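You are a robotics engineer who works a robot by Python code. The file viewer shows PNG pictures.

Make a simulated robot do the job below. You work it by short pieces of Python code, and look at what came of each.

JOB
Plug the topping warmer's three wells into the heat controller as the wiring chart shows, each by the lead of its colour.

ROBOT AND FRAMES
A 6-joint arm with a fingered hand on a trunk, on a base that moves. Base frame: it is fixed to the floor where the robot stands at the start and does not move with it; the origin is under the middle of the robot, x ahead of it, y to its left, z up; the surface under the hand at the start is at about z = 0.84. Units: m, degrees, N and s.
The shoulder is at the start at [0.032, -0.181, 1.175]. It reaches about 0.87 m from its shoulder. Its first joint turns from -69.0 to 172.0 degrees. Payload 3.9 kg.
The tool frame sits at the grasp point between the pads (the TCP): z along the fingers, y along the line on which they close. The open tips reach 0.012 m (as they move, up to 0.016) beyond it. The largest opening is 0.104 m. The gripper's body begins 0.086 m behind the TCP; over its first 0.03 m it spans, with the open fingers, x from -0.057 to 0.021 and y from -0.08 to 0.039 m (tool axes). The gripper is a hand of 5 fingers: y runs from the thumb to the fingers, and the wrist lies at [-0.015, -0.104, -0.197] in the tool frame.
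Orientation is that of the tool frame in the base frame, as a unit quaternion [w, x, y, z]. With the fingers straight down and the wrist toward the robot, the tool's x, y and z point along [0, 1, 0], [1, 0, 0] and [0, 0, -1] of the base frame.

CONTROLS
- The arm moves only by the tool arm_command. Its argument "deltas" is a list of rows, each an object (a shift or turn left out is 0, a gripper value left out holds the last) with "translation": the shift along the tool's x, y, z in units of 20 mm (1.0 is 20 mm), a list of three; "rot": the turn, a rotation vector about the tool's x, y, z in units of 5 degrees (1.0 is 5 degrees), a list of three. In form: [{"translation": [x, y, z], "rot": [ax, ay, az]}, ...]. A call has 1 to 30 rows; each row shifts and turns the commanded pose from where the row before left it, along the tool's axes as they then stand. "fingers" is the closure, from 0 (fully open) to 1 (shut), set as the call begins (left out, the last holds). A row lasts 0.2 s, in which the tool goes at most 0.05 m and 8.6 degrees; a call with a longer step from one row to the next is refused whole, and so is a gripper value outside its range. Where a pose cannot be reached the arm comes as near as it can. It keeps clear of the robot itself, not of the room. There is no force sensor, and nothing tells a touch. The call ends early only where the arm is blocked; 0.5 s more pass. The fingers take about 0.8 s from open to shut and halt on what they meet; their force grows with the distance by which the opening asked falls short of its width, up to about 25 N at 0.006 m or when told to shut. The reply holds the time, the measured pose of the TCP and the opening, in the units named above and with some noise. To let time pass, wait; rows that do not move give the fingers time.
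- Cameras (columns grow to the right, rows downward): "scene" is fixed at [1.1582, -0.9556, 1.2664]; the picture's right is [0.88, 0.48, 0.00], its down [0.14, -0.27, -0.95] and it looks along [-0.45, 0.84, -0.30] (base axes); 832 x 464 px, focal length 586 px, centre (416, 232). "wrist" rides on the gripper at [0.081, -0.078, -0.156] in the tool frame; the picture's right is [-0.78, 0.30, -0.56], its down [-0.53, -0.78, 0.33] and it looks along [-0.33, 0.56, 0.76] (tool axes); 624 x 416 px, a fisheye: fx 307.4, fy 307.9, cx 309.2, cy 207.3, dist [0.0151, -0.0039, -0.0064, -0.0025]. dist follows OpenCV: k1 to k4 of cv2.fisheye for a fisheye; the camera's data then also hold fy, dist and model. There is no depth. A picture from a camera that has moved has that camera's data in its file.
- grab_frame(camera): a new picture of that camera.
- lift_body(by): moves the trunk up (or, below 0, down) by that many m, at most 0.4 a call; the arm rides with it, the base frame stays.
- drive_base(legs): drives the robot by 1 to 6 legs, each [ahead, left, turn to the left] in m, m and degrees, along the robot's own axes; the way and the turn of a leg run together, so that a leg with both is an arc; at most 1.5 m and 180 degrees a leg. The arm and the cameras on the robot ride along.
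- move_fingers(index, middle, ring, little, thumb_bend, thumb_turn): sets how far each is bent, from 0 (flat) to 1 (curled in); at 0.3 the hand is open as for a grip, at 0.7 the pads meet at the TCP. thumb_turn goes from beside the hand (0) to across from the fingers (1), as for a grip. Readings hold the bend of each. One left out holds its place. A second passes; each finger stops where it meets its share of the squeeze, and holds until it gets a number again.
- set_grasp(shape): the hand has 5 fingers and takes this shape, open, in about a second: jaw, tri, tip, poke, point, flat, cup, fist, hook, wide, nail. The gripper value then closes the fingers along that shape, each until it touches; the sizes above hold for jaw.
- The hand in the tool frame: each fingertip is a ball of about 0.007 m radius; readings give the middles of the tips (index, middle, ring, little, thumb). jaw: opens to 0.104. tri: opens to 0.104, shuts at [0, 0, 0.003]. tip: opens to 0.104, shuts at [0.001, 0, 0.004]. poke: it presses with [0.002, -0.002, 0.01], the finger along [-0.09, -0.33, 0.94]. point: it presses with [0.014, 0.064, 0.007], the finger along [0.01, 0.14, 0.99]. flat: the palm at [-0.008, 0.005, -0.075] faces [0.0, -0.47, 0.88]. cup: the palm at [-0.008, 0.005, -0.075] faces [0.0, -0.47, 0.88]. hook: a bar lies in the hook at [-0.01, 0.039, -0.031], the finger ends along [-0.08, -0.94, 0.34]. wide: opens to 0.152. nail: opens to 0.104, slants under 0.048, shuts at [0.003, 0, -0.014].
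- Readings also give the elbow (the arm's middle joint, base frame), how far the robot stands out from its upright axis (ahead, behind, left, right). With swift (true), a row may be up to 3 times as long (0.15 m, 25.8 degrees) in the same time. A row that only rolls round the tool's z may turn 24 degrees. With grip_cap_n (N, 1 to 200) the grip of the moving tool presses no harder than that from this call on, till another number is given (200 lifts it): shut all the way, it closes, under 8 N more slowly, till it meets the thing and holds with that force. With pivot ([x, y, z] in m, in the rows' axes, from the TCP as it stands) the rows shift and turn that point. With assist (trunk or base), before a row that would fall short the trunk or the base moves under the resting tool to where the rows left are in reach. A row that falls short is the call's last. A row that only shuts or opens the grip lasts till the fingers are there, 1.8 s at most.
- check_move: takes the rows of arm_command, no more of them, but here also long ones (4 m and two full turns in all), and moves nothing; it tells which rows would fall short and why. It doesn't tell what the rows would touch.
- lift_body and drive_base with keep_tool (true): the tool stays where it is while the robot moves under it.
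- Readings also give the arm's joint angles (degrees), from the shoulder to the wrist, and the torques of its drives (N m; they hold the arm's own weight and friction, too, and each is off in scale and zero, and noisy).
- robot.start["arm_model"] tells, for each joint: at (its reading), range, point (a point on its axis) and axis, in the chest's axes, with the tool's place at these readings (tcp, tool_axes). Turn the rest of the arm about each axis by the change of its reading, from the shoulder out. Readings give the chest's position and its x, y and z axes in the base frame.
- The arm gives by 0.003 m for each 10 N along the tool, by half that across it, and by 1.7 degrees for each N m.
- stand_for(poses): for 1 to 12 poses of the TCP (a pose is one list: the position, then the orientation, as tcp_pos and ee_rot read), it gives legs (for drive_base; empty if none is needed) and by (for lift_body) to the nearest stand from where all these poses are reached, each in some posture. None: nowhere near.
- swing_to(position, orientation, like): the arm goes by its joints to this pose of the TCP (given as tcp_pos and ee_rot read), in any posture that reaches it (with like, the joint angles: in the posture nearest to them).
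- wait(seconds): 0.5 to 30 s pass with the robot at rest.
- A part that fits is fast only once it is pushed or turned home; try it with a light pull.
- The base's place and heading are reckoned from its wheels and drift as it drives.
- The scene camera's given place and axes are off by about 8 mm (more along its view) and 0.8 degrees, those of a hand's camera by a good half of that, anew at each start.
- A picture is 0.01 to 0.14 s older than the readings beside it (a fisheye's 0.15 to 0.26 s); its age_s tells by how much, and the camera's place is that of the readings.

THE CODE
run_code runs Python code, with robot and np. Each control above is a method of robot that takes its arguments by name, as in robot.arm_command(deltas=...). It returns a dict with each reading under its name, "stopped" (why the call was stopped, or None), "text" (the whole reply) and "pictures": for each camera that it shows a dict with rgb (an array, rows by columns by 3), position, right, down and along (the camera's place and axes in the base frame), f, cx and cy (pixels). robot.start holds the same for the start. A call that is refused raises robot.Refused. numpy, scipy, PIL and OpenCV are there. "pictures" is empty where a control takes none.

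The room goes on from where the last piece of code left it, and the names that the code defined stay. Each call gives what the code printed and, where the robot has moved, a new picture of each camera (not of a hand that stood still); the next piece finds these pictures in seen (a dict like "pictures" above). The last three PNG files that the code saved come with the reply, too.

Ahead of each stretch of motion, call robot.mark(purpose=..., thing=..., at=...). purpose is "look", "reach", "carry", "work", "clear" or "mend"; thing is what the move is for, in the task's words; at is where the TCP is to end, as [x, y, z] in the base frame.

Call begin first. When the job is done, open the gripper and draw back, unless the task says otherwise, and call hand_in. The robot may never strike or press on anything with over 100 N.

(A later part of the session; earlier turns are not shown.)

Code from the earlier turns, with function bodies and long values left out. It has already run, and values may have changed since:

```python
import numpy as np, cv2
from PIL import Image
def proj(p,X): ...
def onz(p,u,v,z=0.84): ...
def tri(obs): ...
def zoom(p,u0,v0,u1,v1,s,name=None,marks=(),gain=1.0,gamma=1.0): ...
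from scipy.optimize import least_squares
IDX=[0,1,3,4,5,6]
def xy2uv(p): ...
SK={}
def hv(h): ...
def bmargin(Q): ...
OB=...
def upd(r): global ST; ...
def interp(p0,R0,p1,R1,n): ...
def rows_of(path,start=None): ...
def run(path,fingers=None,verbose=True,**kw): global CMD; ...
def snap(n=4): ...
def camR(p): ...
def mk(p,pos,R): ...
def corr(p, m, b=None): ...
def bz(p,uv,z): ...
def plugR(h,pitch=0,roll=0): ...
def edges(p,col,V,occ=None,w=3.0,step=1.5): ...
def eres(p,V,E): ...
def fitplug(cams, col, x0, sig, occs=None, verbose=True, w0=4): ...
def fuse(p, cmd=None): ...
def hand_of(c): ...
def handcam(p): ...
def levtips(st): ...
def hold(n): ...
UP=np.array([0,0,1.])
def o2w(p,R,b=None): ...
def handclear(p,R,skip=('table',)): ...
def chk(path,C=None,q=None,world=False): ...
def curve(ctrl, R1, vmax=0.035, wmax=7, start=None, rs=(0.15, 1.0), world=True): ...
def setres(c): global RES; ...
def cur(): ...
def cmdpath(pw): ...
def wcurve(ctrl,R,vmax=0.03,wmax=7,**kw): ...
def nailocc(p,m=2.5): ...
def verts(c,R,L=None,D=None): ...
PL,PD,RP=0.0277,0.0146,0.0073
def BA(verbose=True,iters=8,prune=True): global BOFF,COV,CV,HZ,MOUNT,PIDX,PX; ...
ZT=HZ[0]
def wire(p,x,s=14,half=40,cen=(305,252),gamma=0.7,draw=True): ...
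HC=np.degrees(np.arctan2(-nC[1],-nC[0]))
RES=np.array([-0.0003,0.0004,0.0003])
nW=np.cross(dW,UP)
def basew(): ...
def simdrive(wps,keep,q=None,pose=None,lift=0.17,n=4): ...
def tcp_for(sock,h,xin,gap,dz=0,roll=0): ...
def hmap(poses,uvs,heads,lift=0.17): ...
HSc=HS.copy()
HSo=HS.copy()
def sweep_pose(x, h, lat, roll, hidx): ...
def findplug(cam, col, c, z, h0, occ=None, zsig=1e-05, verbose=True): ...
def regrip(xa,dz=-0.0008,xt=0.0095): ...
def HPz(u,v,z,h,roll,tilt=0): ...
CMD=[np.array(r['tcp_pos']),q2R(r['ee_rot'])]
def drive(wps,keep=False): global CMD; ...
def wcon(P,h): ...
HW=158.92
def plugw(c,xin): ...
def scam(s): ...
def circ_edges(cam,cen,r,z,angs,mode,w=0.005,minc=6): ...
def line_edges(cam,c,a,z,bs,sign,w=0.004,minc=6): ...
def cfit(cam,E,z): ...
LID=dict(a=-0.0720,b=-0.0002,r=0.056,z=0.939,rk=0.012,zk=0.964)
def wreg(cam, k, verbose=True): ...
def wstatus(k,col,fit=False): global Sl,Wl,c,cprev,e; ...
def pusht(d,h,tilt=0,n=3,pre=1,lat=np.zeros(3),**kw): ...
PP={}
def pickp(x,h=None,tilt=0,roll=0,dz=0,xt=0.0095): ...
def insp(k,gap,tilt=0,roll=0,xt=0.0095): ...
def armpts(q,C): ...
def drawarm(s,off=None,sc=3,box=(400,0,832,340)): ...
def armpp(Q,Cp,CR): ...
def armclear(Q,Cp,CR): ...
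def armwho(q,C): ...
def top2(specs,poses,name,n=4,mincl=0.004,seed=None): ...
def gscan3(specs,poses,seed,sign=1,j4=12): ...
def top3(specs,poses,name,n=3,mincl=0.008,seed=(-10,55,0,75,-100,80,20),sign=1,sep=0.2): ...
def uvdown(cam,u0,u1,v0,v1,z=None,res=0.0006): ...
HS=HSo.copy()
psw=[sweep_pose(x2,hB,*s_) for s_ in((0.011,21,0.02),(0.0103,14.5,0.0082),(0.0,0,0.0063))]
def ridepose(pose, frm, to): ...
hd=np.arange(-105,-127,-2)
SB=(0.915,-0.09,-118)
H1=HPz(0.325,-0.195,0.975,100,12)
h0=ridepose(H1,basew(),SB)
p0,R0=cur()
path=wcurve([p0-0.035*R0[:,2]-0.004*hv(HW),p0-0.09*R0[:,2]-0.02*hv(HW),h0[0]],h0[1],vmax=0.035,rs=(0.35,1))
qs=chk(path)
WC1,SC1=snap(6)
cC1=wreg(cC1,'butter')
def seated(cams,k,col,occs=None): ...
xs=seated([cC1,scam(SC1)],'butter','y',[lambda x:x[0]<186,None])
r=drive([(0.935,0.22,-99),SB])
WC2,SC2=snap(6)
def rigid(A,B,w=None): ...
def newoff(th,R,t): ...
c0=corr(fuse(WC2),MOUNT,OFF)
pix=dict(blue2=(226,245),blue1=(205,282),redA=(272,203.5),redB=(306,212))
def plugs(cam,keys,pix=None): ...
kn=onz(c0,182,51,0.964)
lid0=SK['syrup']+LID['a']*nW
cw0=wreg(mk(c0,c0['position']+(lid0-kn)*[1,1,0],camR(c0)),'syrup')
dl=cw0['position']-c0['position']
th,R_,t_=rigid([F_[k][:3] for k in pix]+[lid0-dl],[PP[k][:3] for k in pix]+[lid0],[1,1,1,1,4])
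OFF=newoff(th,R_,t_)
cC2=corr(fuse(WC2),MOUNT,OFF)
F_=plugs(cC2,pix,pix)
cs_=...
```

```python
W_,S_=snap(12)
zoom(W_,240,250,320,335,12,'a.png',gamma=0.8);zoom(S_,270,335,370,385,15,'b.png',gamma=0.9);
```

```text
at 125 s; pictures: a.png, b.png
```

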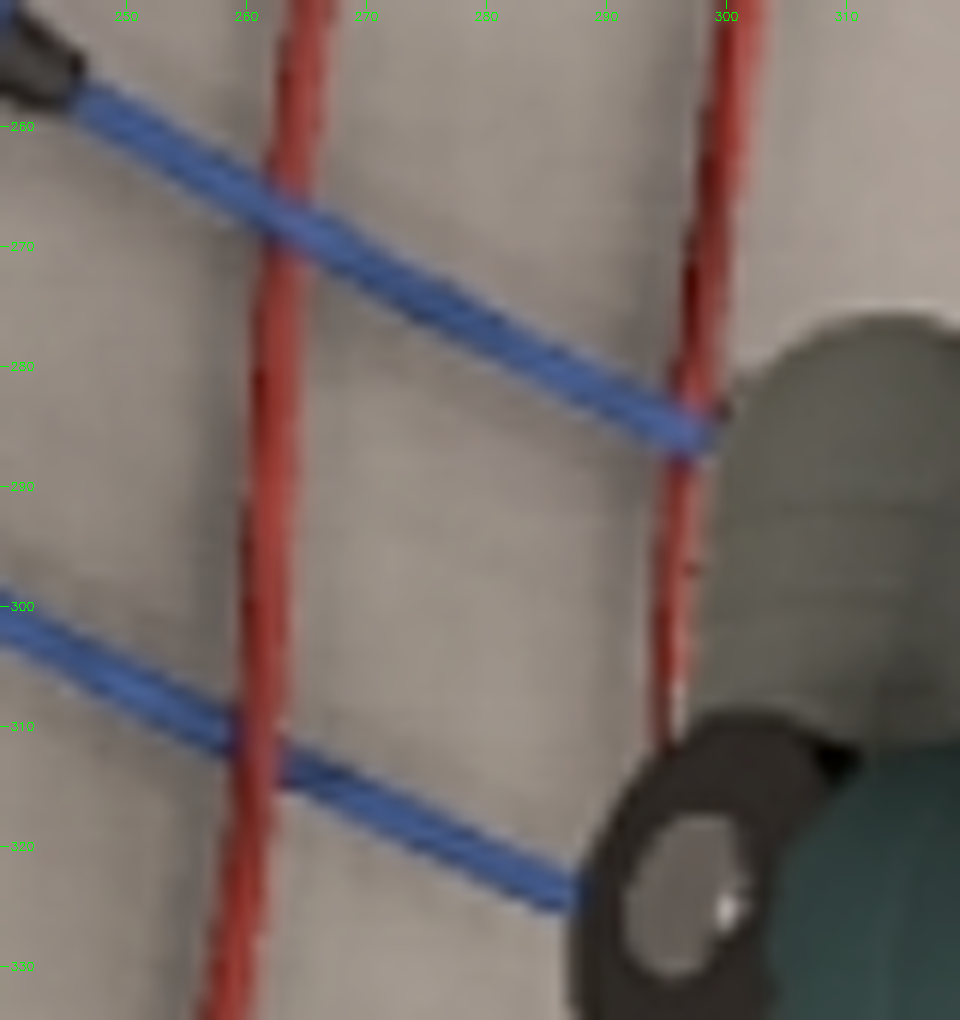

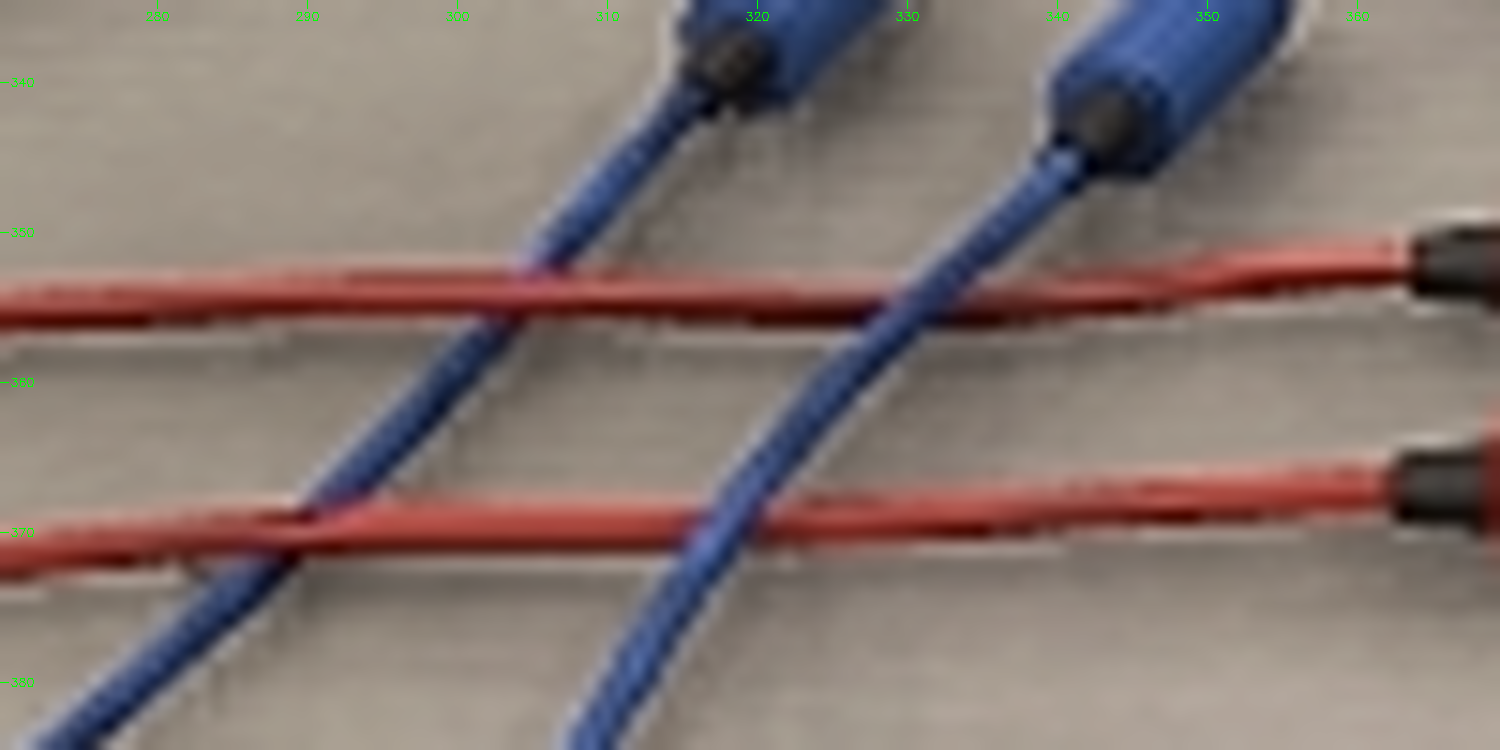

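```python
for k in F_: PP[k]=F_[k].copy()
setres(cC2);RES=RES*0.5
def plugclear(p,R,x,Hs=None):
    Hs=HSo[:16] if Hs is None else Hs
    seg=np.concatenate([np.linspace(Hs[a],Hs[b],5) for a,b in((0,1),(1,2),(2,3),(7,8),(8,9),(11,12),(13,14))])
    H=seg[:,:3]@R.T+p-x[:3];a=H@hv(x[3]);r=np.linalg.norm(H-a[:,None]*hv(x[3]),axis=1);d=np.hypot(np.maximum(np.abs(a)-PL/2,0),np.maximum(r-PD/2,0))-seg[:,3];return d.min()
x2=PP['blue2'];hB=x2[3]
SW2=[(0.012,21,0.022),(0.013,19,0.011),(0.012,14,0.0082),(0.008,9,0.0078),(0.003,4.5,0.0078),(-0.002,1.5,0.0075),(-0.0045,0,0.0066)]
for s_ in SW2:
    ps=sweep_pose(x2,hB,*s_);print(s_,[round(1000*plugclear(*ps,PP[k]),1) for k in('blue2','blue1','redA','redB')],handclear(*ps))
ps=sweep_pose(x2,hB,*SW2[0]);path=wcurve([ps[0]+0.05*UP,ps[0]],ps[1],vmax=0.025,rs=(0,0.7));qs=chk(path)
chk(path+cmdpath([sweep_pose(x2,hB,*s_) for s_ in SW2[1:]]))
print(robot.check_move(deltas=rows_of(path+cmdpath([sweep_pose(x2,hB,*s_) for s_ in SW2[1:]])))['text'][:100])
r=run(path,fingers=0.78);print(r['fingertips'])
WC3,SC3=snap(6);cC3=corr(fuse(WC3,CMD),MOUNT,OFF);Image.fromarray(WC3['rgb']).resize((1248,832),Image.BICUBIC).save('a.png');zoom(SC3,290,270,410,380,8,'b.png');
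```

```text
RES [-0.3  0.5  0.1] rot [-0.01 -0.1  -0.02]
(0.012, 21, 0.022) [np.float64(12.2), np.float64(24.8), np.float64(17.7), np.float64(39.8)] (np.float64(0.025125186937790707), 'warmer', 10)
(0.013, 19, 0.011) [np.float64(7.4), np.float64(14.8), np.float64(12.7), np.float64(33.2)] (np.float64(0.026321681693405576), 'warmer', 10)
(0.012, 14, 0.0082) [np.float64(2.4), np.float64(9.6), np.float64(11.3), np.float64(32.3)] (np.float64(0.027720152571439484), 'warmer', 10)
(0.008, 9, 0.0078) [np.float64(-3.1), np.float64(7.3), np.float64(9.5), np.float64(30.7)] (np.float64(0.02784104478533115), 'warmer', 10)
(0.003, 4.5, 0.0078) [np.float64(-8.0), np.float64(5.3), np.float64(8.2), np.float64(28.5)] (np.float64(0.027432192345357882), 'warmer', 10)
(-0.002, 1.5, 0.0075) [np.float64(-8.2), np.float64(5.1), np.float64(6.7), np.float64(25.7)] (np.float64(0.026411143516054482), 'warmer', 10)
(-0.0045, 0, 0.0066) [np.float64(-8.5), np.float64(5.0), np.float64(5.6), np.float64(23.8)] (np.float64(0.02592695241172247), 'warmer', 10)
n 7 margin 16 arm 0.094 ik 0.0001 hand 0.025 warmer #10 at row 6 end [ -12.   63.   66. -102.   82.   28.]
n 13 margin 10 arm 0.043 ik 0.0001 hand 0.025 warmer #10 at row 6 end [  11.   52.   38. -118.  105.   11.]
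every row is in reach
fingertips at the last pose, as now bent (base frame): [[0.762, -0.324, 0.85],
t 127.2 stop None tcp [ 0.719  -0.335   0.8595] err mm [0.3 2.8 2.4] rot err [-0.05 -0.27  0.05] open 0.0223
   joints [-12.9, 63.7, 0.0, 66.7, -101.5, 81.9, 27.8] tq [5.21, 14.83, 0.64, 1.48, 0.86, 0.41, 0.06]
[[0.0021, 0.019, -0.0141], [-0.0092, -0.0043, -0.0469], [-0.0264, -0.0074, -0.056], [-0.0356, -0.0078, -0.0615], [0.0031, -0.0195, -0.0145]]
at 127 s; pictures: scene, wrist, a.png, b.png
```

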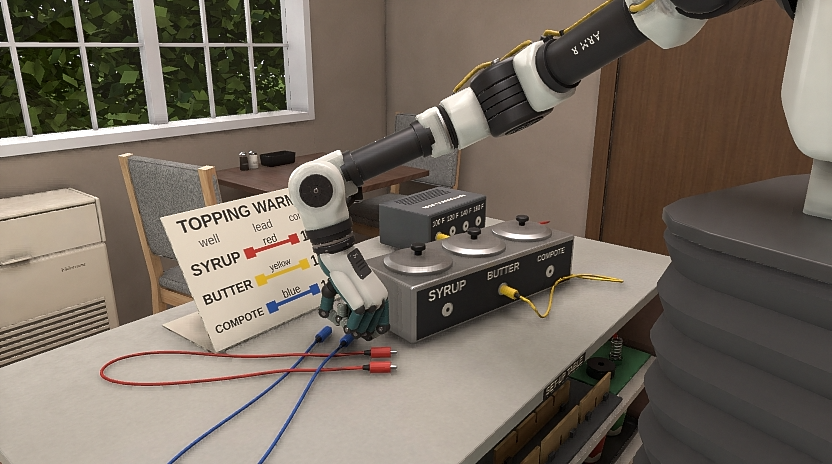

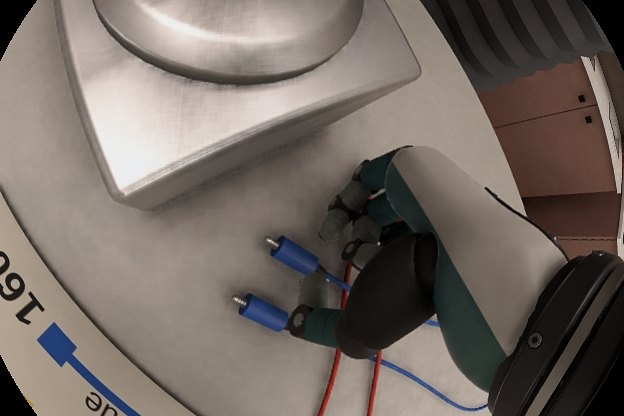

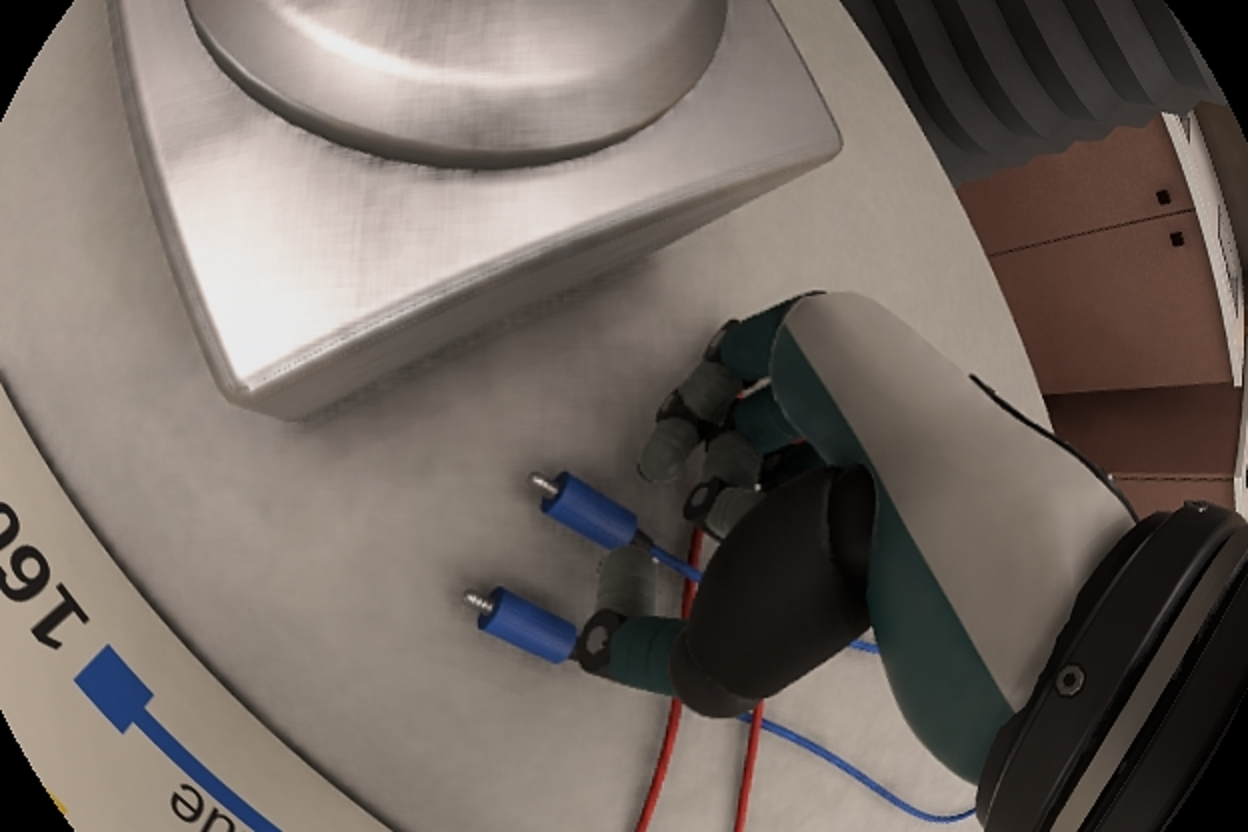

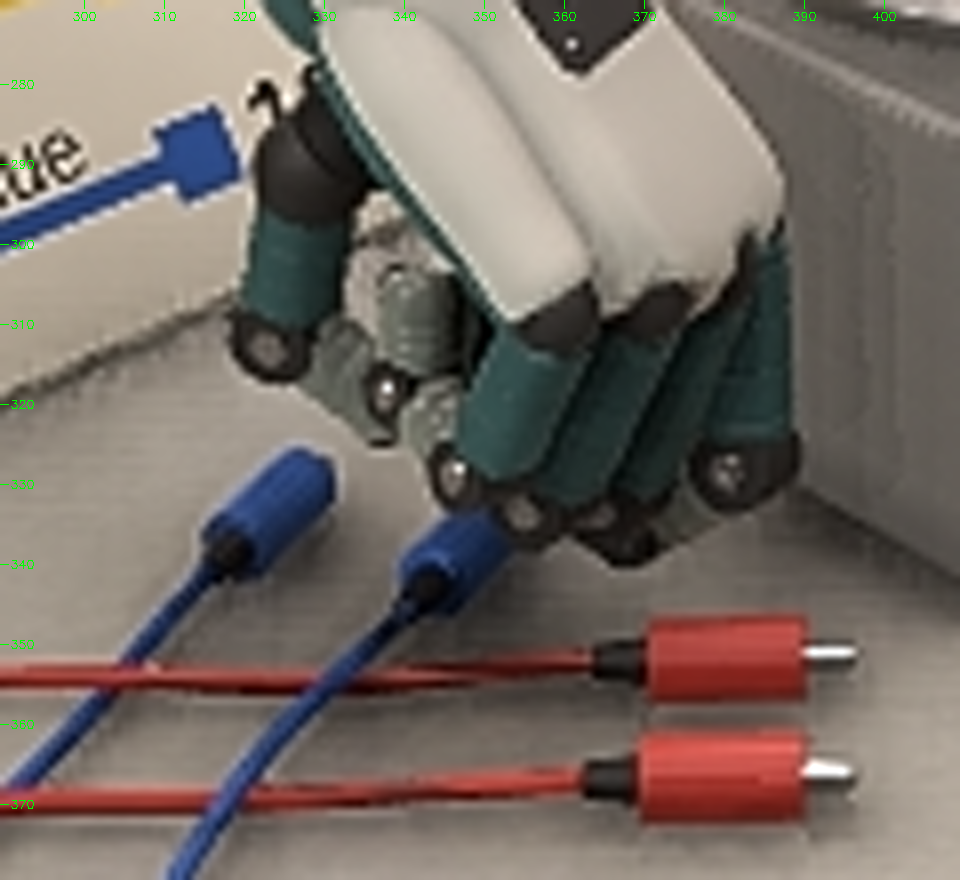

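```python
def regplugs(cam,keys,occ=None,zs=0.002):
    c_=cam;tot=np.zeros(3)
    for it in range(4):
        Vs=[verts(PP[k][:3],plugR(*PP[k][3:6])) for k in keys];Es=[edges(c_,k[0],V_,occ,5 if it<2 else 2) for k,V_ in zip(keys,Vs)]
        f=lambda d:np.concatenate([eres(mk(cam,cam['position']+d,camR(cam)),V_,E)/0.5 for V_,E in zip(Vs,Es) if E]+[d/[0.004,0.004,zs]])
        s=least_squares(f,tot,x_scale=0.001,loss='soft_l1');tot=s.x;c_=mk(cam,cam['position']+tot,camR(cam))
    print('shift',(tot*1000).round(1),'sd',(np.sqrt(np.diag(np.linalg.inv(s.jac.T@s.jac)))*1000).round(1),[len(E) for E in Es]);return c_
c3=regplugs(cC3,['blue2','blue1'],nailocc(WC3));print('vs cmd',(hand_of(c3)[0]-o2w(*CMD)[0])*1000, 'fused vs cmd',(hand_of(cC3)[0]-o2w(*CMD)[0])*1000)
E=circ_edges(c3,lid0,0.056,0.9353,np.arange(200,330,3),0,0.003);P=bz(c3,E,0.9353)-lid0;rr=np.linalg.norm(P[:,:2],axis=1);print('lid r',np.median(rr),len(E))
E=circ_edges(cC2,lid0,0.056,0.9353,np.arange(200,330,3),0,0.003);P=bz(cC2,E,0.9353)-lid0;rr=np.linalg.norm(P[:,:2],axis=1);print('lid r before',np.median(rr),len(E))
hp,hR=hand_of(c3);tp=np.array(ST['fingertips'])@hR.T+hp;print(tp[[0,4]],proj(CV['S'],tp[[0,4]]))
zoom(SC3,315,300,385,350,14,'a.png',marks=proj(CV['S'],tp[[0,4]]),gamma=0.8);
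Image.fromarray(np.hstack([wire(c3,PP[k],12,30,cen=proj(c3,PP[k][:3])) for k in('blue2','blue1')])).save('b.png')
```

```text
shift [-0.6  0.5  0.3] sd [0.  0.1 0.3] [63, 68]
vs cmd [-0.2206  2.5766  1.3966] fused vs cmd [0.3545 2.0803 1.0735]
lid r 0.054900000000000004 24
lid r before 0.05510000000000001 17
[[ 0.708  -0.3116  0.865 ]
 [ 0.6724 -0.3163  0.879 ]] [[360.0475 331.7896]
 [337.9118 319.0136]]
at 127 s; pictures: a.png, b.png
```

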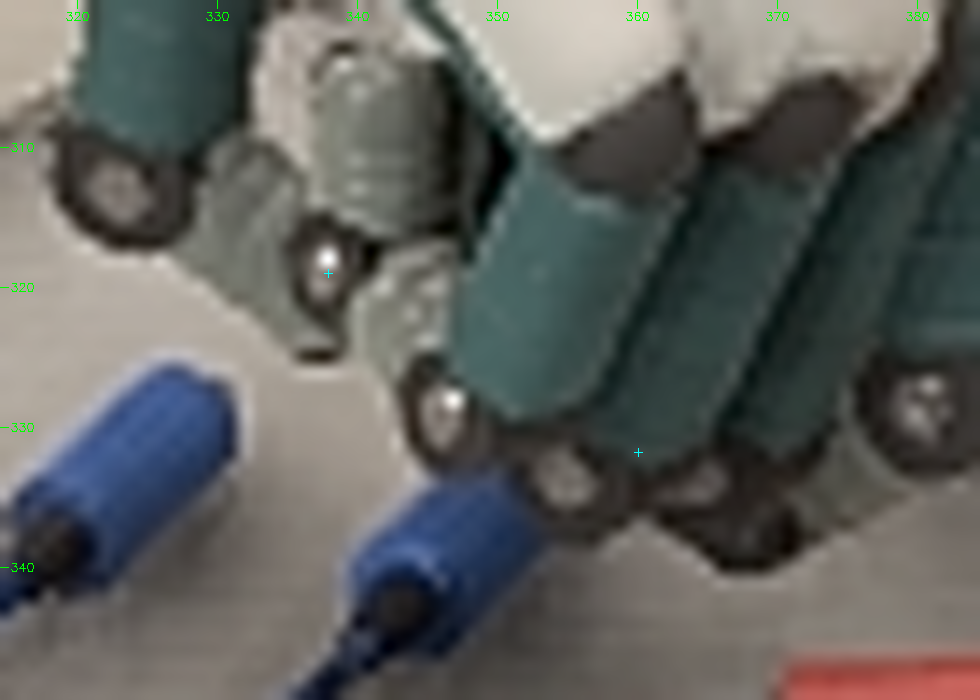

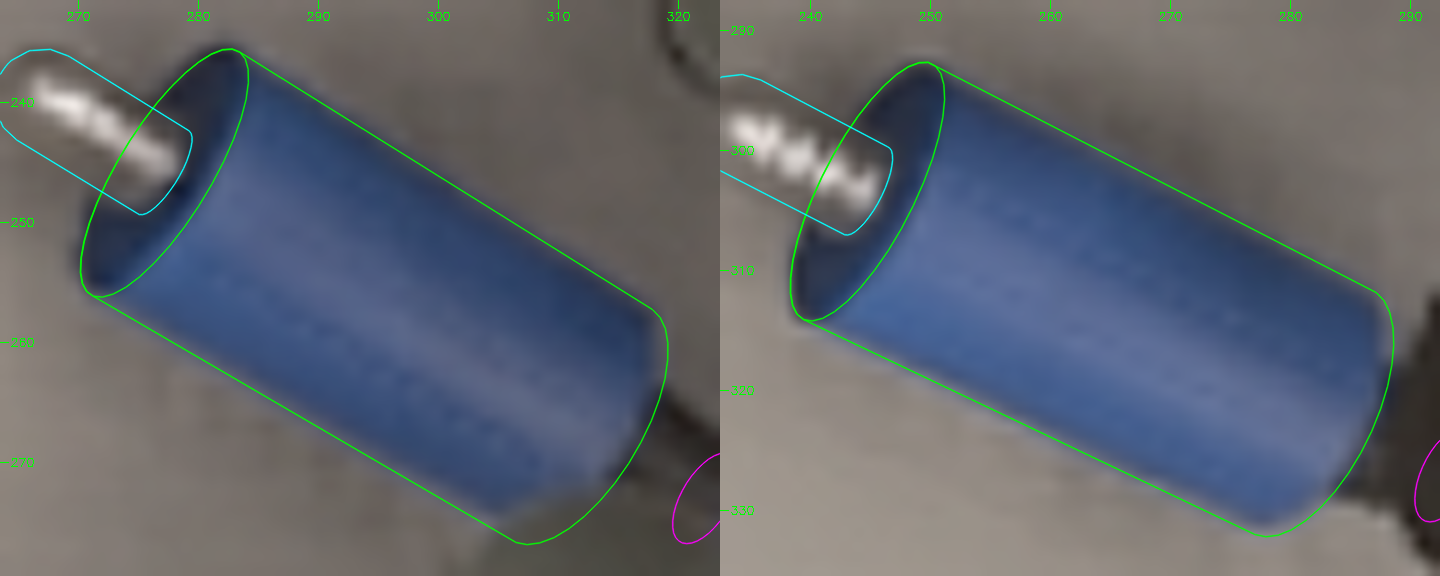

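```python
setres(c3)
xx=x2.copy();xx[:3]-=0.001*hv(hB)
path=cmdpath([sweep_pose(xx,hB,*s_) for s_ in SW2[1:]])
r=run(path,fingers=0.78);print(r['fingertips'])
WC4,SC4=snap(6);cC4=corr(fuse(WC4,CMD),MOUNT,OFF)
c4=regplugs(cC4,['blue1'],None,0.001);print('vs cur',(hand_of(c4)[0]-cur()[0])*1000)
def findhand(w,col,x0=(0.0105,0.003,0.0138),zsig=0.002):
    return findplug(handcam(w),col,x0,x0[2],0,nailocc(w),zsig)
xa=findhand(WC4,'b');Image.fromarray(wire(handcam(WC4),xa,9,60,cen=(310,258))).save('a.png');zoom(SC4,290,290,410,380,8,'b.png');print(levtips(ST))
```

```text
RES [-0.2  2.6  1.4] rot [-0.11 -0.24  0.01]
t 128.9 stop None tcp [ 0.7422 -0.3346  0.8351] err mm [0.3 1.5 2.3] rot err [-0.14 -0.18  0.07] open 0.0223
   joints [11.0, 51.6, 0.0, 38.7, -117.3, 105.3, 11.1] tq [6.64, 15.73, 0.51, 2.84, 1.01, 0.69, 0.13]
[[0.0021, 0.019, -0.0141], [-0.0092, -0.0043, -0.0469], [-0.0264, -0.0074, -0.056], [-0.0356, -0.0078, -0.0615], [0.0031, -0.0195, -0.0145]]
shift [-1.4  0.8  1.1] sd [0.1 0.2 0.4] [95]
vs cur [-1.1149 -0.5288  0.9526]
fit [  0.0105   0.0033   0.0151 -12.2624   0.0001  -0.       0.0277   0.0146] sd [0.0005 0.0004 0.0008 0.4024 0.01   0.01   0.     0.    ] [(66, 0.35)]
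[[ 0.0021 -0.019   0.0141]
 [-0.0092  0.0043  0.0469]
 [-0.0264  0.0074  0.056 ]
 [-0.0356  0.0078  0.0615]
 [ 0.0031  0.0195  0.0145]]
at 129 s; pictures: scene, wrist, a.png, b.png
```

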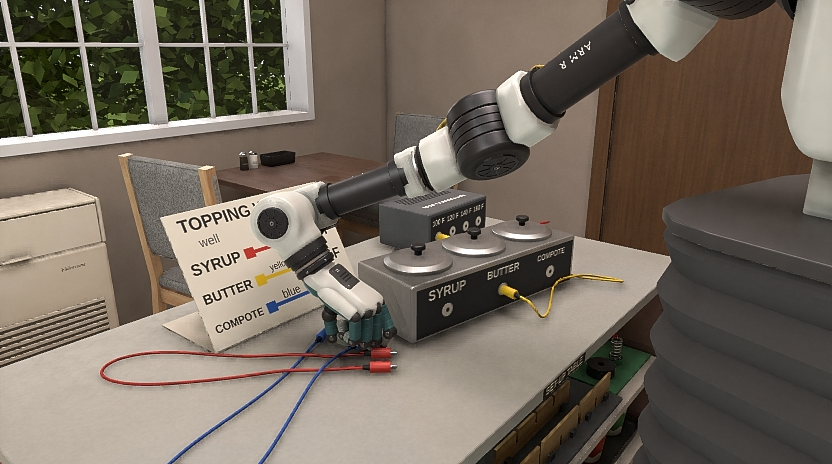

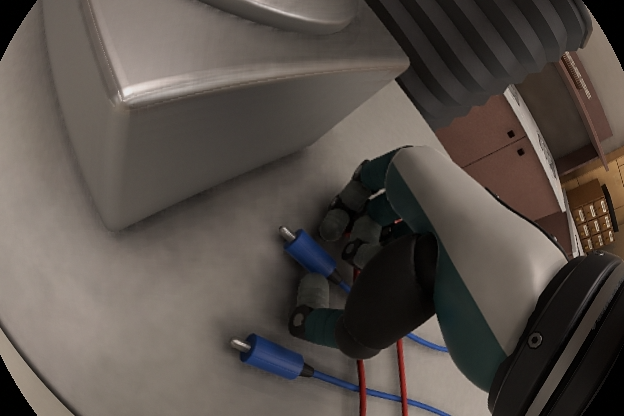

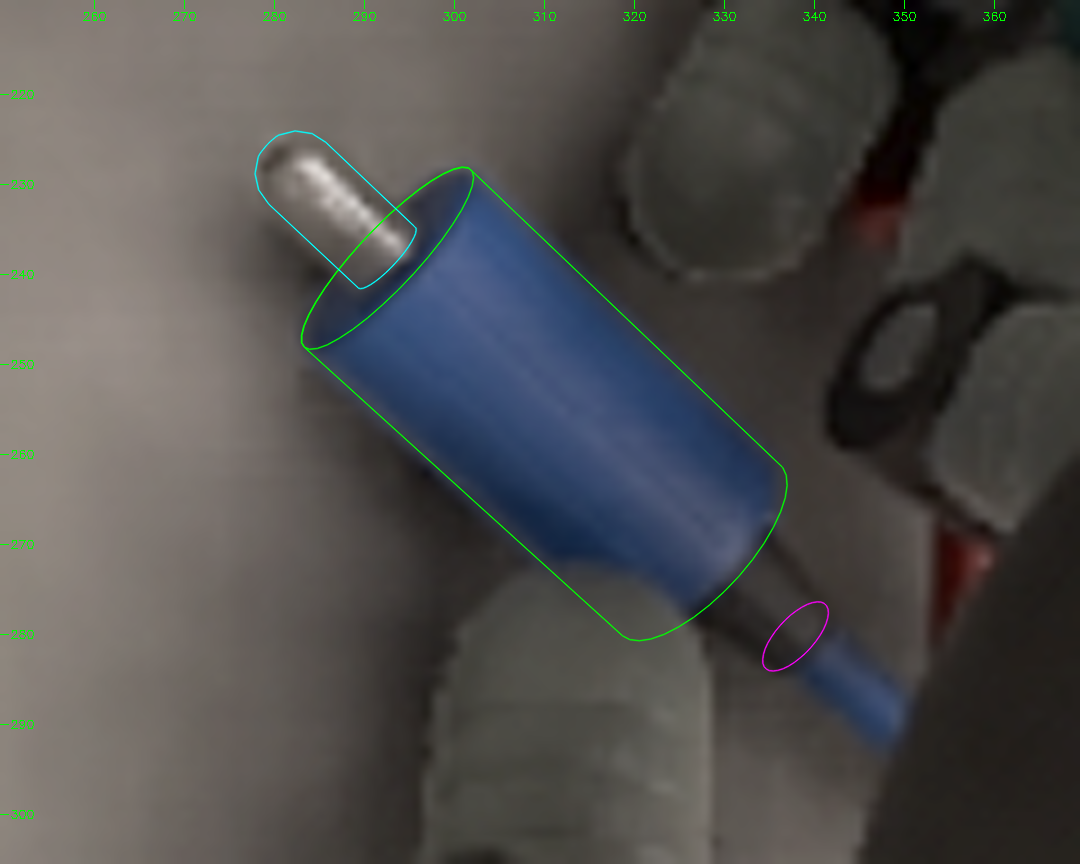

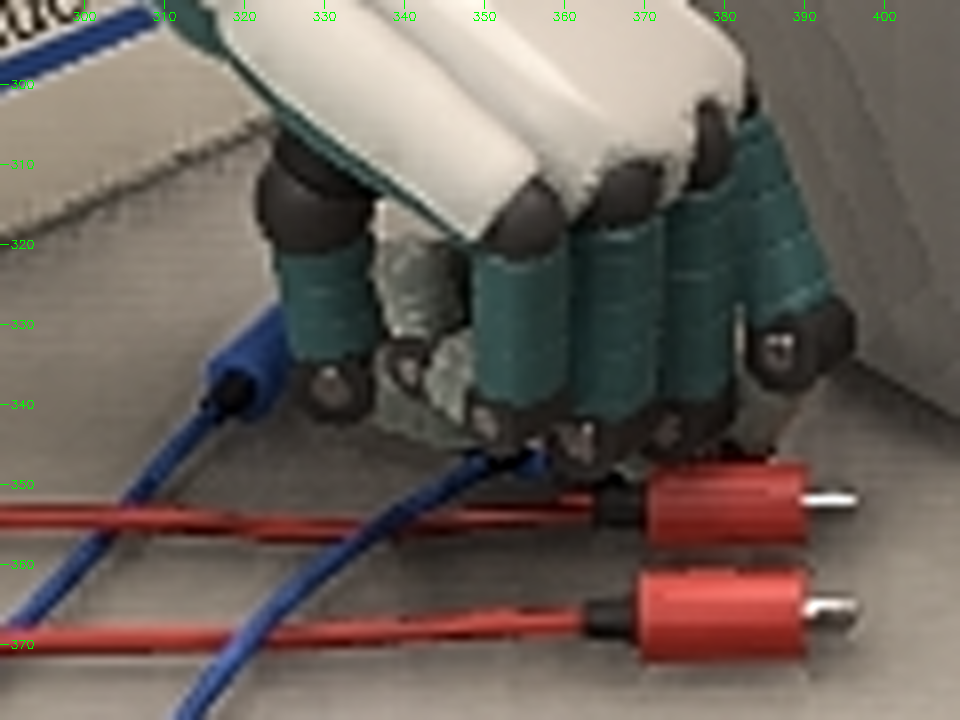

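```python
xa=findhand(WC4,'b',(0.0105,0.003,0.0142),0.0003)
xa2=xa.copy();xa2[3]=xa[3]+2
p1,R1=regrip(xa2,dz=0,xt=0.0103);print((p1-cur()[0])*1000,[round(1000*plugclear(p1,R1,PP[k]),1) for k in('blue1','redA')])
path=cmdpath(interp(*cur(),p1,R1,2));chk(path)
r=run(path,fingers=0.78)
robot.mark(purpose='reach',thing='pinch the blue plug',at=p1.round(3).tolist())
r=run(hold(1),fingers=1,grip_cap_n=5);print(r['fingertips'])
WC5,SC5=snap(4);xa=findhand(WC5,'b',(0.0103,0.001,0.0142),0.0005);Image.fromarray(wire(handcam(WC5),xa,9,60,cen=(310,258))).save('a.png')
```

```text
fit [  0.01     0.0028   0.0144 -12.2636   0.0001  -0.0001   0.0277   0.0146] sd [0.0002 0.0002 0.0003 0.3961 0.01   0.01   0.     0.    ] [(66, 0.33)]
[-3.5823 -0.894   0.    ] [np.float64(3.0), np.float64(1.6)]
n 2 margin 8 arm 0.037 ik 0.0000 hand 0.032 warmer #10 at row 0 end [  13.   51.   33. -113.  103.   17.]
t 130.4 stop None tcp [ 0.7391 -0.3352  0.835 ] err mm [0.7 2.  2.2] rot err [-0.32 -0.17  0.42] open 0.0223
   joints [11.1, 52.1, 0.0, 35.2, -111.9, 103.0, 17.0] tq [6.65, 15.72, 0.6, 2.86, 1.04, 0.57, 0.05]
t 131.7 stop None tcp [ 0.7399 -0.336   0.8343] err mm [1.5 1.2 1.5] rot err [-0.32 -0.17  0.42] open 0.0105
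   joints [11.0, 52.1, 0.0, 35.4, -111.8, 103.0, 17.2] tq [6.77, 15.25, 0.67, 2.9, 0.99, 0.62, 0.17]
[[0.0046, 0.011, -0.0144], [-0.0095, -0.0041, -0.0523], [-0.0248, -0.0073, -0.06], [-0.036, -0.0086, -0.0658], [0.0034, -0.0138, -0.015]]
fit [ 0.0099  0.0012  0.0148 -0.8787  0.0001 -0.      0.0277  0.0146] sd [0.0003 0.0003 0.0005 0.4383 0.01   0.01   0.     0.    ] [(60, 0.34)]
at 132 s; pictures: scene, wrist, a.png
```

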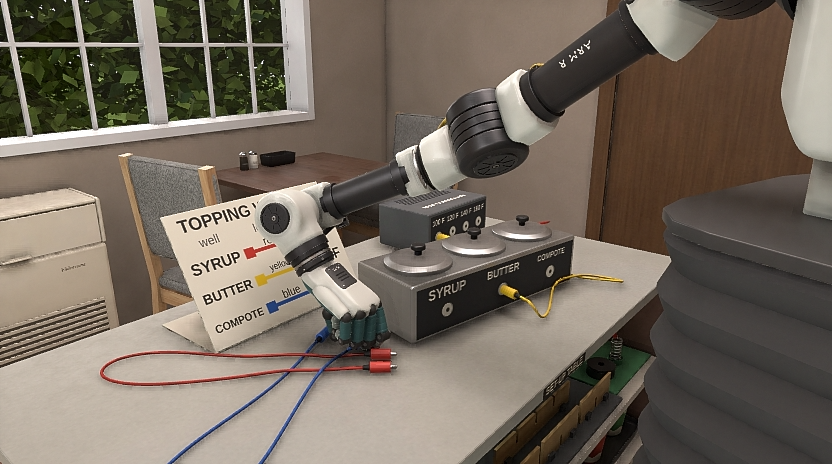

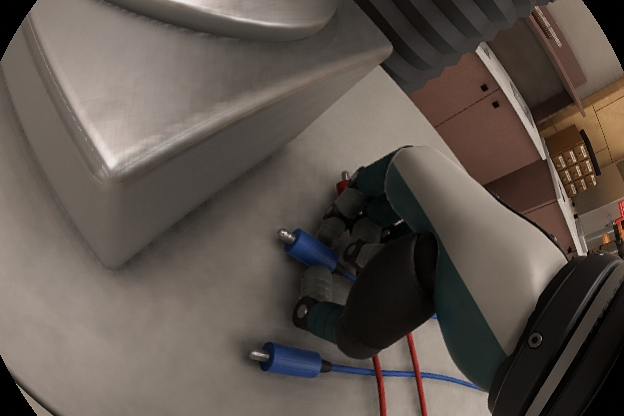

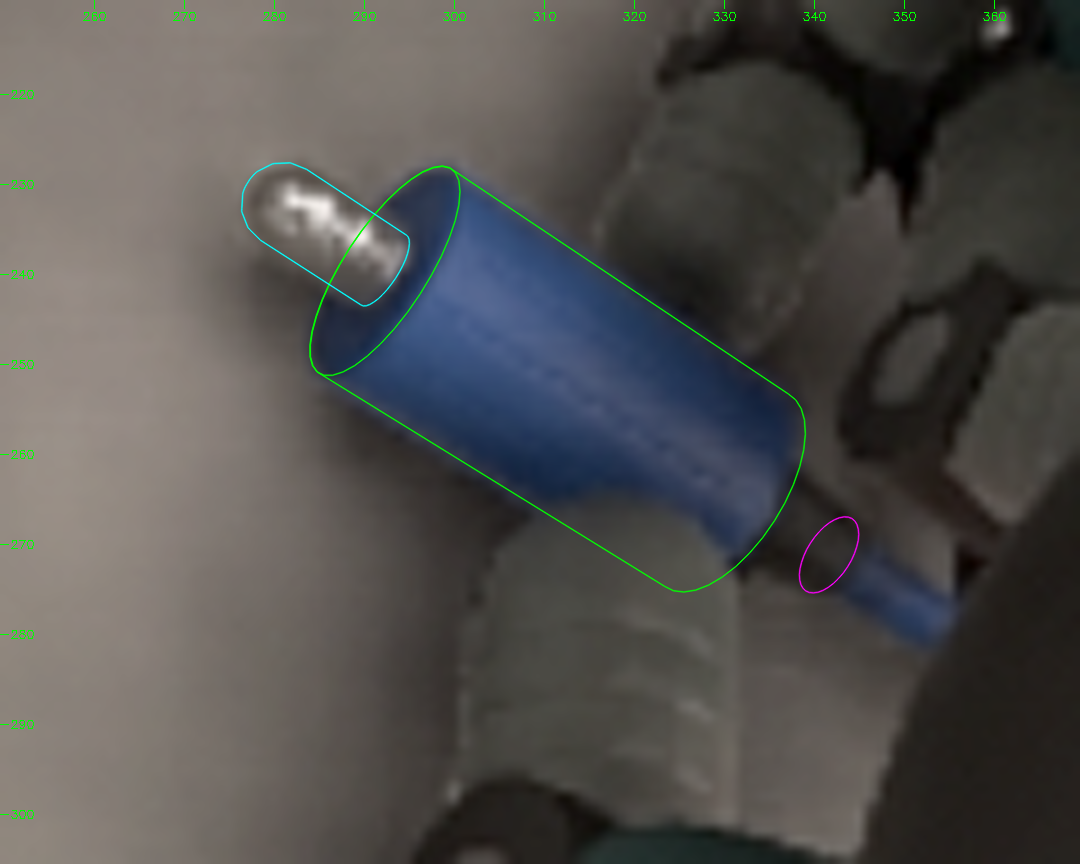

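```python
XH=xa.copy();HS[:11]=HSc[:11]
ROLL=29
ins=[tcp_for(SK['compote'],HW,XH,g,0,ROLL) for g in(-0.018,0.04)]
for hov in[HPz(0.545,0.17,0.95,135,27),HPz(0.545,0.17,0.94,150,29)]:
    hmap(ins+[hov],[(0.95,0.3),(0.95,0.38),(0.95,0.46),(1.0,0.3),(1.0,0.38),(1.0,0.46)],np.arange(-94,-135,-3))
```

```text
-94  -97 -100 -103 -106 -109 -112 -115 -118 -121 -124 -127 -130 -133
 0.95  0.30    .    .    .    .    .    .    .    .   16   17    9    3    .    . [ -14.   61.  116. -116.   97.   37.]
 0.95  0.38    .    .    .    .    .   18   16    9    3    .    .    .    .    . [ -18.   69.  110. -108.   87.   44.]
 0.95  0.46    .    .   18   18   11    5    1    .    .    .    .    .    .    . [ -16.   71.  102. -105.   86.   46.]
 1.00  0.30    .    .    .    .    .    .    .    .    6   20   14    7    1    . [ -15.   68.  108. -110.   91.   30.]
 1.00  0.38    .    .    .    .    .   10   21   14    7    2    .    .    .    . [ -12.   67.  102. -109.   91.   34.]
 1.00  0.46    .    .    9   22   16    9    5    1    .    .    .    .    .    . [ -10.   68.   94. -107.   90.   35.]
            -94  -97 -100 -103 -106 -109 -112 -115 -118 -121 -124 -127 -130 -133
 0.95  0.30    .    .    .    .    .    .    .    .   15   21   13    6    1    . [ -17.   63.  117. -118.   93.   23.]
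 0.95  0.38    .    .    .    .    .   18   19   12    6    1    .    .    .    . [ -13.   61.  111. -118.   95.   26.]
 0.95  0.46    .    .   18   21   13    8    3    0    .    .    .    .    .    . [ -10.   62.  103. -115.   94.   28.]
 1.00  0.30    .    .    .    .    .    .    .    .    1   19   18   11    5    1 [ -19.   70.  109. -112.   86.   17.]
 1.00  0.38    .    .    .    .    .    7   21   18   11    6    2    .    .    . [ -15.   69.  103. -111.   87.   20.]
 1.00  0.46    .    .    6   21   19   13    8    4    1    .    .    .    .    . [ -13.   69.   96. -109.   86.   22.]
at 132 s; pictures: none, as the robot has not moved
```

```python
SCo=(1.0,0.35,-115)
Hc=HPz(0.55,0.17,0.955,140,27);hmap(ins+[Hc],[SCo[:2]],np.arange(-106,-125,-3))
h0=ridepose(Hc,basew(),SCo);print(xy2uv(h0[0]))
robot.mark(purpose='carry',thing='blue lead to the COMPOTE socket',at=ins[0][0].round(3).tolist())
p0,R0=cur()
pre=[(p0+UP*z,R0) for z in(0.003,0.010)]
pw=curve([p0+0.08*UP,(p0+h0[0])/2*[1,1,0]+0.97*UP,h0[0]],h0[1],vmax=0.028,wmax=6.5,start=pre[-1],rs=(0.15,1))
path=cmdpath(pre+pw);qs=chk(path);print(np.degrees(qs[:,IDX]).round())
simdrive([tuple(basew()),(1.01,-0.04,-117),SCo],False,q=qs[-1],n=2)
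if bmargin(qs).min()>6:
    r=run(path,fingers=1,grip_cap_n=5)
    WC6,SC6=snap(3);xa=findhand(WC6,'b',XH[:3],0.0005);Image.fromarray(wire(handcam(WC6),xa,9,60,cen=(310,258))).save('a.png')
```

```text
-106 -109 -112 -115 -118 -121 -124
 1.00  0.35    .    .    .   19   14    7    1 [ -14.   69.  106. -109.   90.   30.]
[ 0.4558 -0.2465]
n 15 margin 9 arm 0.038 ik 0.0001 hand 0.035 warmer #10 at row 0 end [ -14.   69.  106. -109.   91.   30.]
[[  12.   52.   34. -113.  103.   17.]
 [  11.   53.   36. -111.  103.   18.]
 [   9.   54.   39. -109.  104.   20.]
 [   6.   56.   45. -105.  105.   24.]
 [   1.   59.   55.  -99.  105.   28.]
 [  -4.   63.   64.  -96.  102.   29.]
 [  -8.   66.   71.  -94.   99.   29.]
 [ -12.   69.   77.  -93.   95.   29.]
 [ -15.   72.   83.  -92.   91.   29.]
 [ -19.   75.   89.  -92.   87.   28.]
 [ -21.   78.   94.  -93.   83.   28.]
 [ -22.   80.   99.  -96.   81.   29.]
 [ -20.   77.  103. -102.   84.   29.]
 [ -16.   72.  106. -107.   88.   30.]
 [ -14.   69.  106. -109.   91.   30.]]
base [ 0.96 -0.07] -118 gap 0.366 hand [ 0.507 -0.226  0.955] h 137 [ -14.   69.  106. -109.   91.   30.] m 24 e 0.000 arm 0.21 hand 0.140
base [ 1.01 -0.04] -117 gap 0.413 hand [ 0.556 -0.204  0.955] h 138 [ -14.   69.  106. -109.   91.   30.] m 24 e 0.000 arm 0.23 hand 0.173
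base [1.01 0.16] -116 gap 0.410 hand [ 0.555 -0.017  0.955] h 139 [ -14.   69.  106. -109.   91.   30.] m 24 e 0.000 arm 0.21 hand 0.132
base [1.   0.35] -115 gap 0.403 hand [0.552 0.17  0.955] h 140 [ -14.   69.  106. -109.   91.   30.] m 24 e 0.000 arm 0.20 hand 0.099
t 136.2 stop None tcp [ 0.8458 -0.4287  0.9558] err mm [2.3 0.2 2.2] rot err [-0.23 -0.03  0.06] open 0.009
   joints [-15.5, 70.9, 0.0, 107.5, -107.8, 89.2, 31.2] tq [4.9, 13.22, 0.4, 2.16, 1.04, 0.12, 0.08]
fit [ 0.0097  0.0009  0.0132 -2.4248  0.0001 -0.      0.0277  0.0146] sd [0.0003 0.0004 0.0006 0.4443 0.01   0.01   0.     0.    ] [(66, 0.43)]
at 136 s; pictures: scene, wrist, a.png
```

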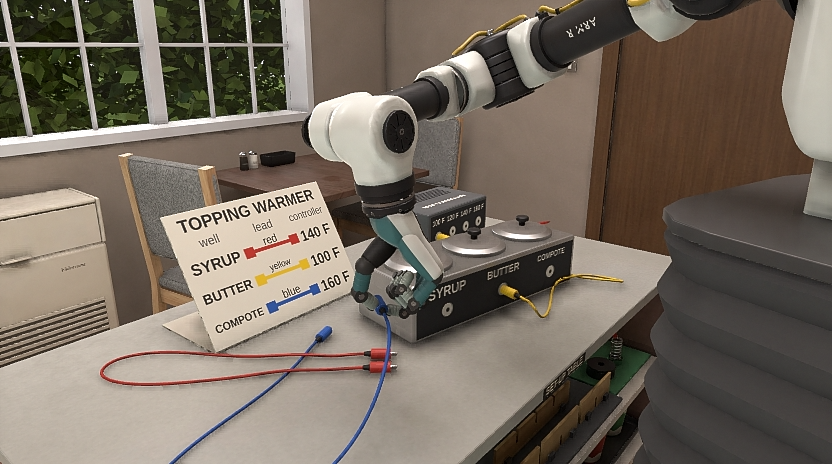

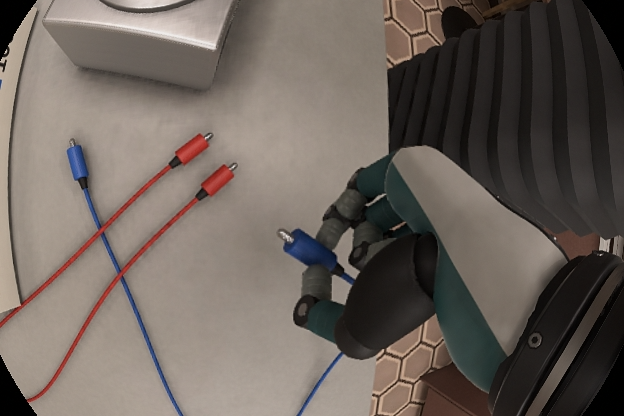

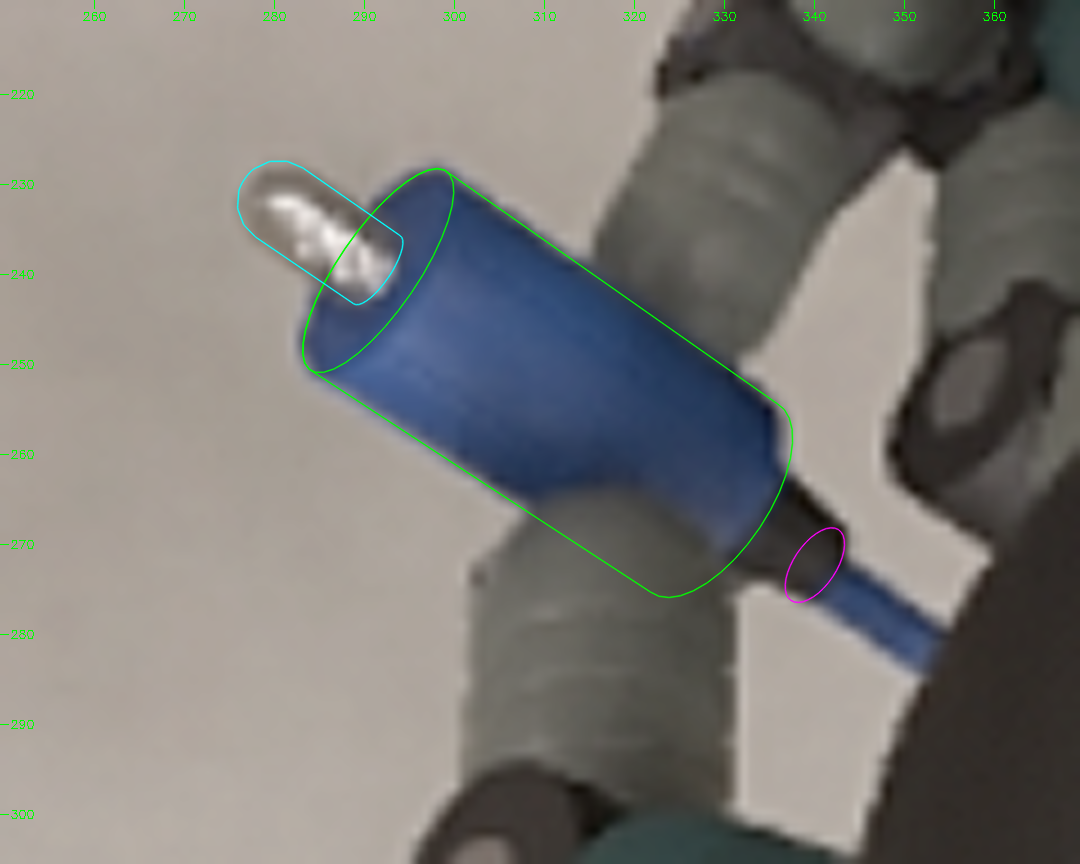

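```python
XH=xa.copy()
r=drive([(1.01,-0.04,-117),SCo])
WD1,SD1=snap(6);Image.fromarray(WD1['rgb']).resize((1248,832),Image.BICUBIC).save('a.png');Image.fromarray(SD1['rgb']).resize((1664,928),Image.BICUBIC).save('b.png')
```

```text
[[-0.077, 0.076, 1.364], [-0.375, -0.107, 2.0]]
t 140.4 stopped None tcp [1.0017, -0.0286, 0.9554] q [-0.073, 0.304, 0.923, -0.224] open 0.0089
 joints [-15.7, 71.1, 0.0, 107.5, -107.6, 89.0, 31.2] base [1.4704, 0.0858, -111.7] trunk [-0.451, 0.006]
base [   1.0033    0.3502 -114.964 ] hand [0.5551 0.1723]
at 141 s; pictures: scene, wrist, a.png, b.png
```

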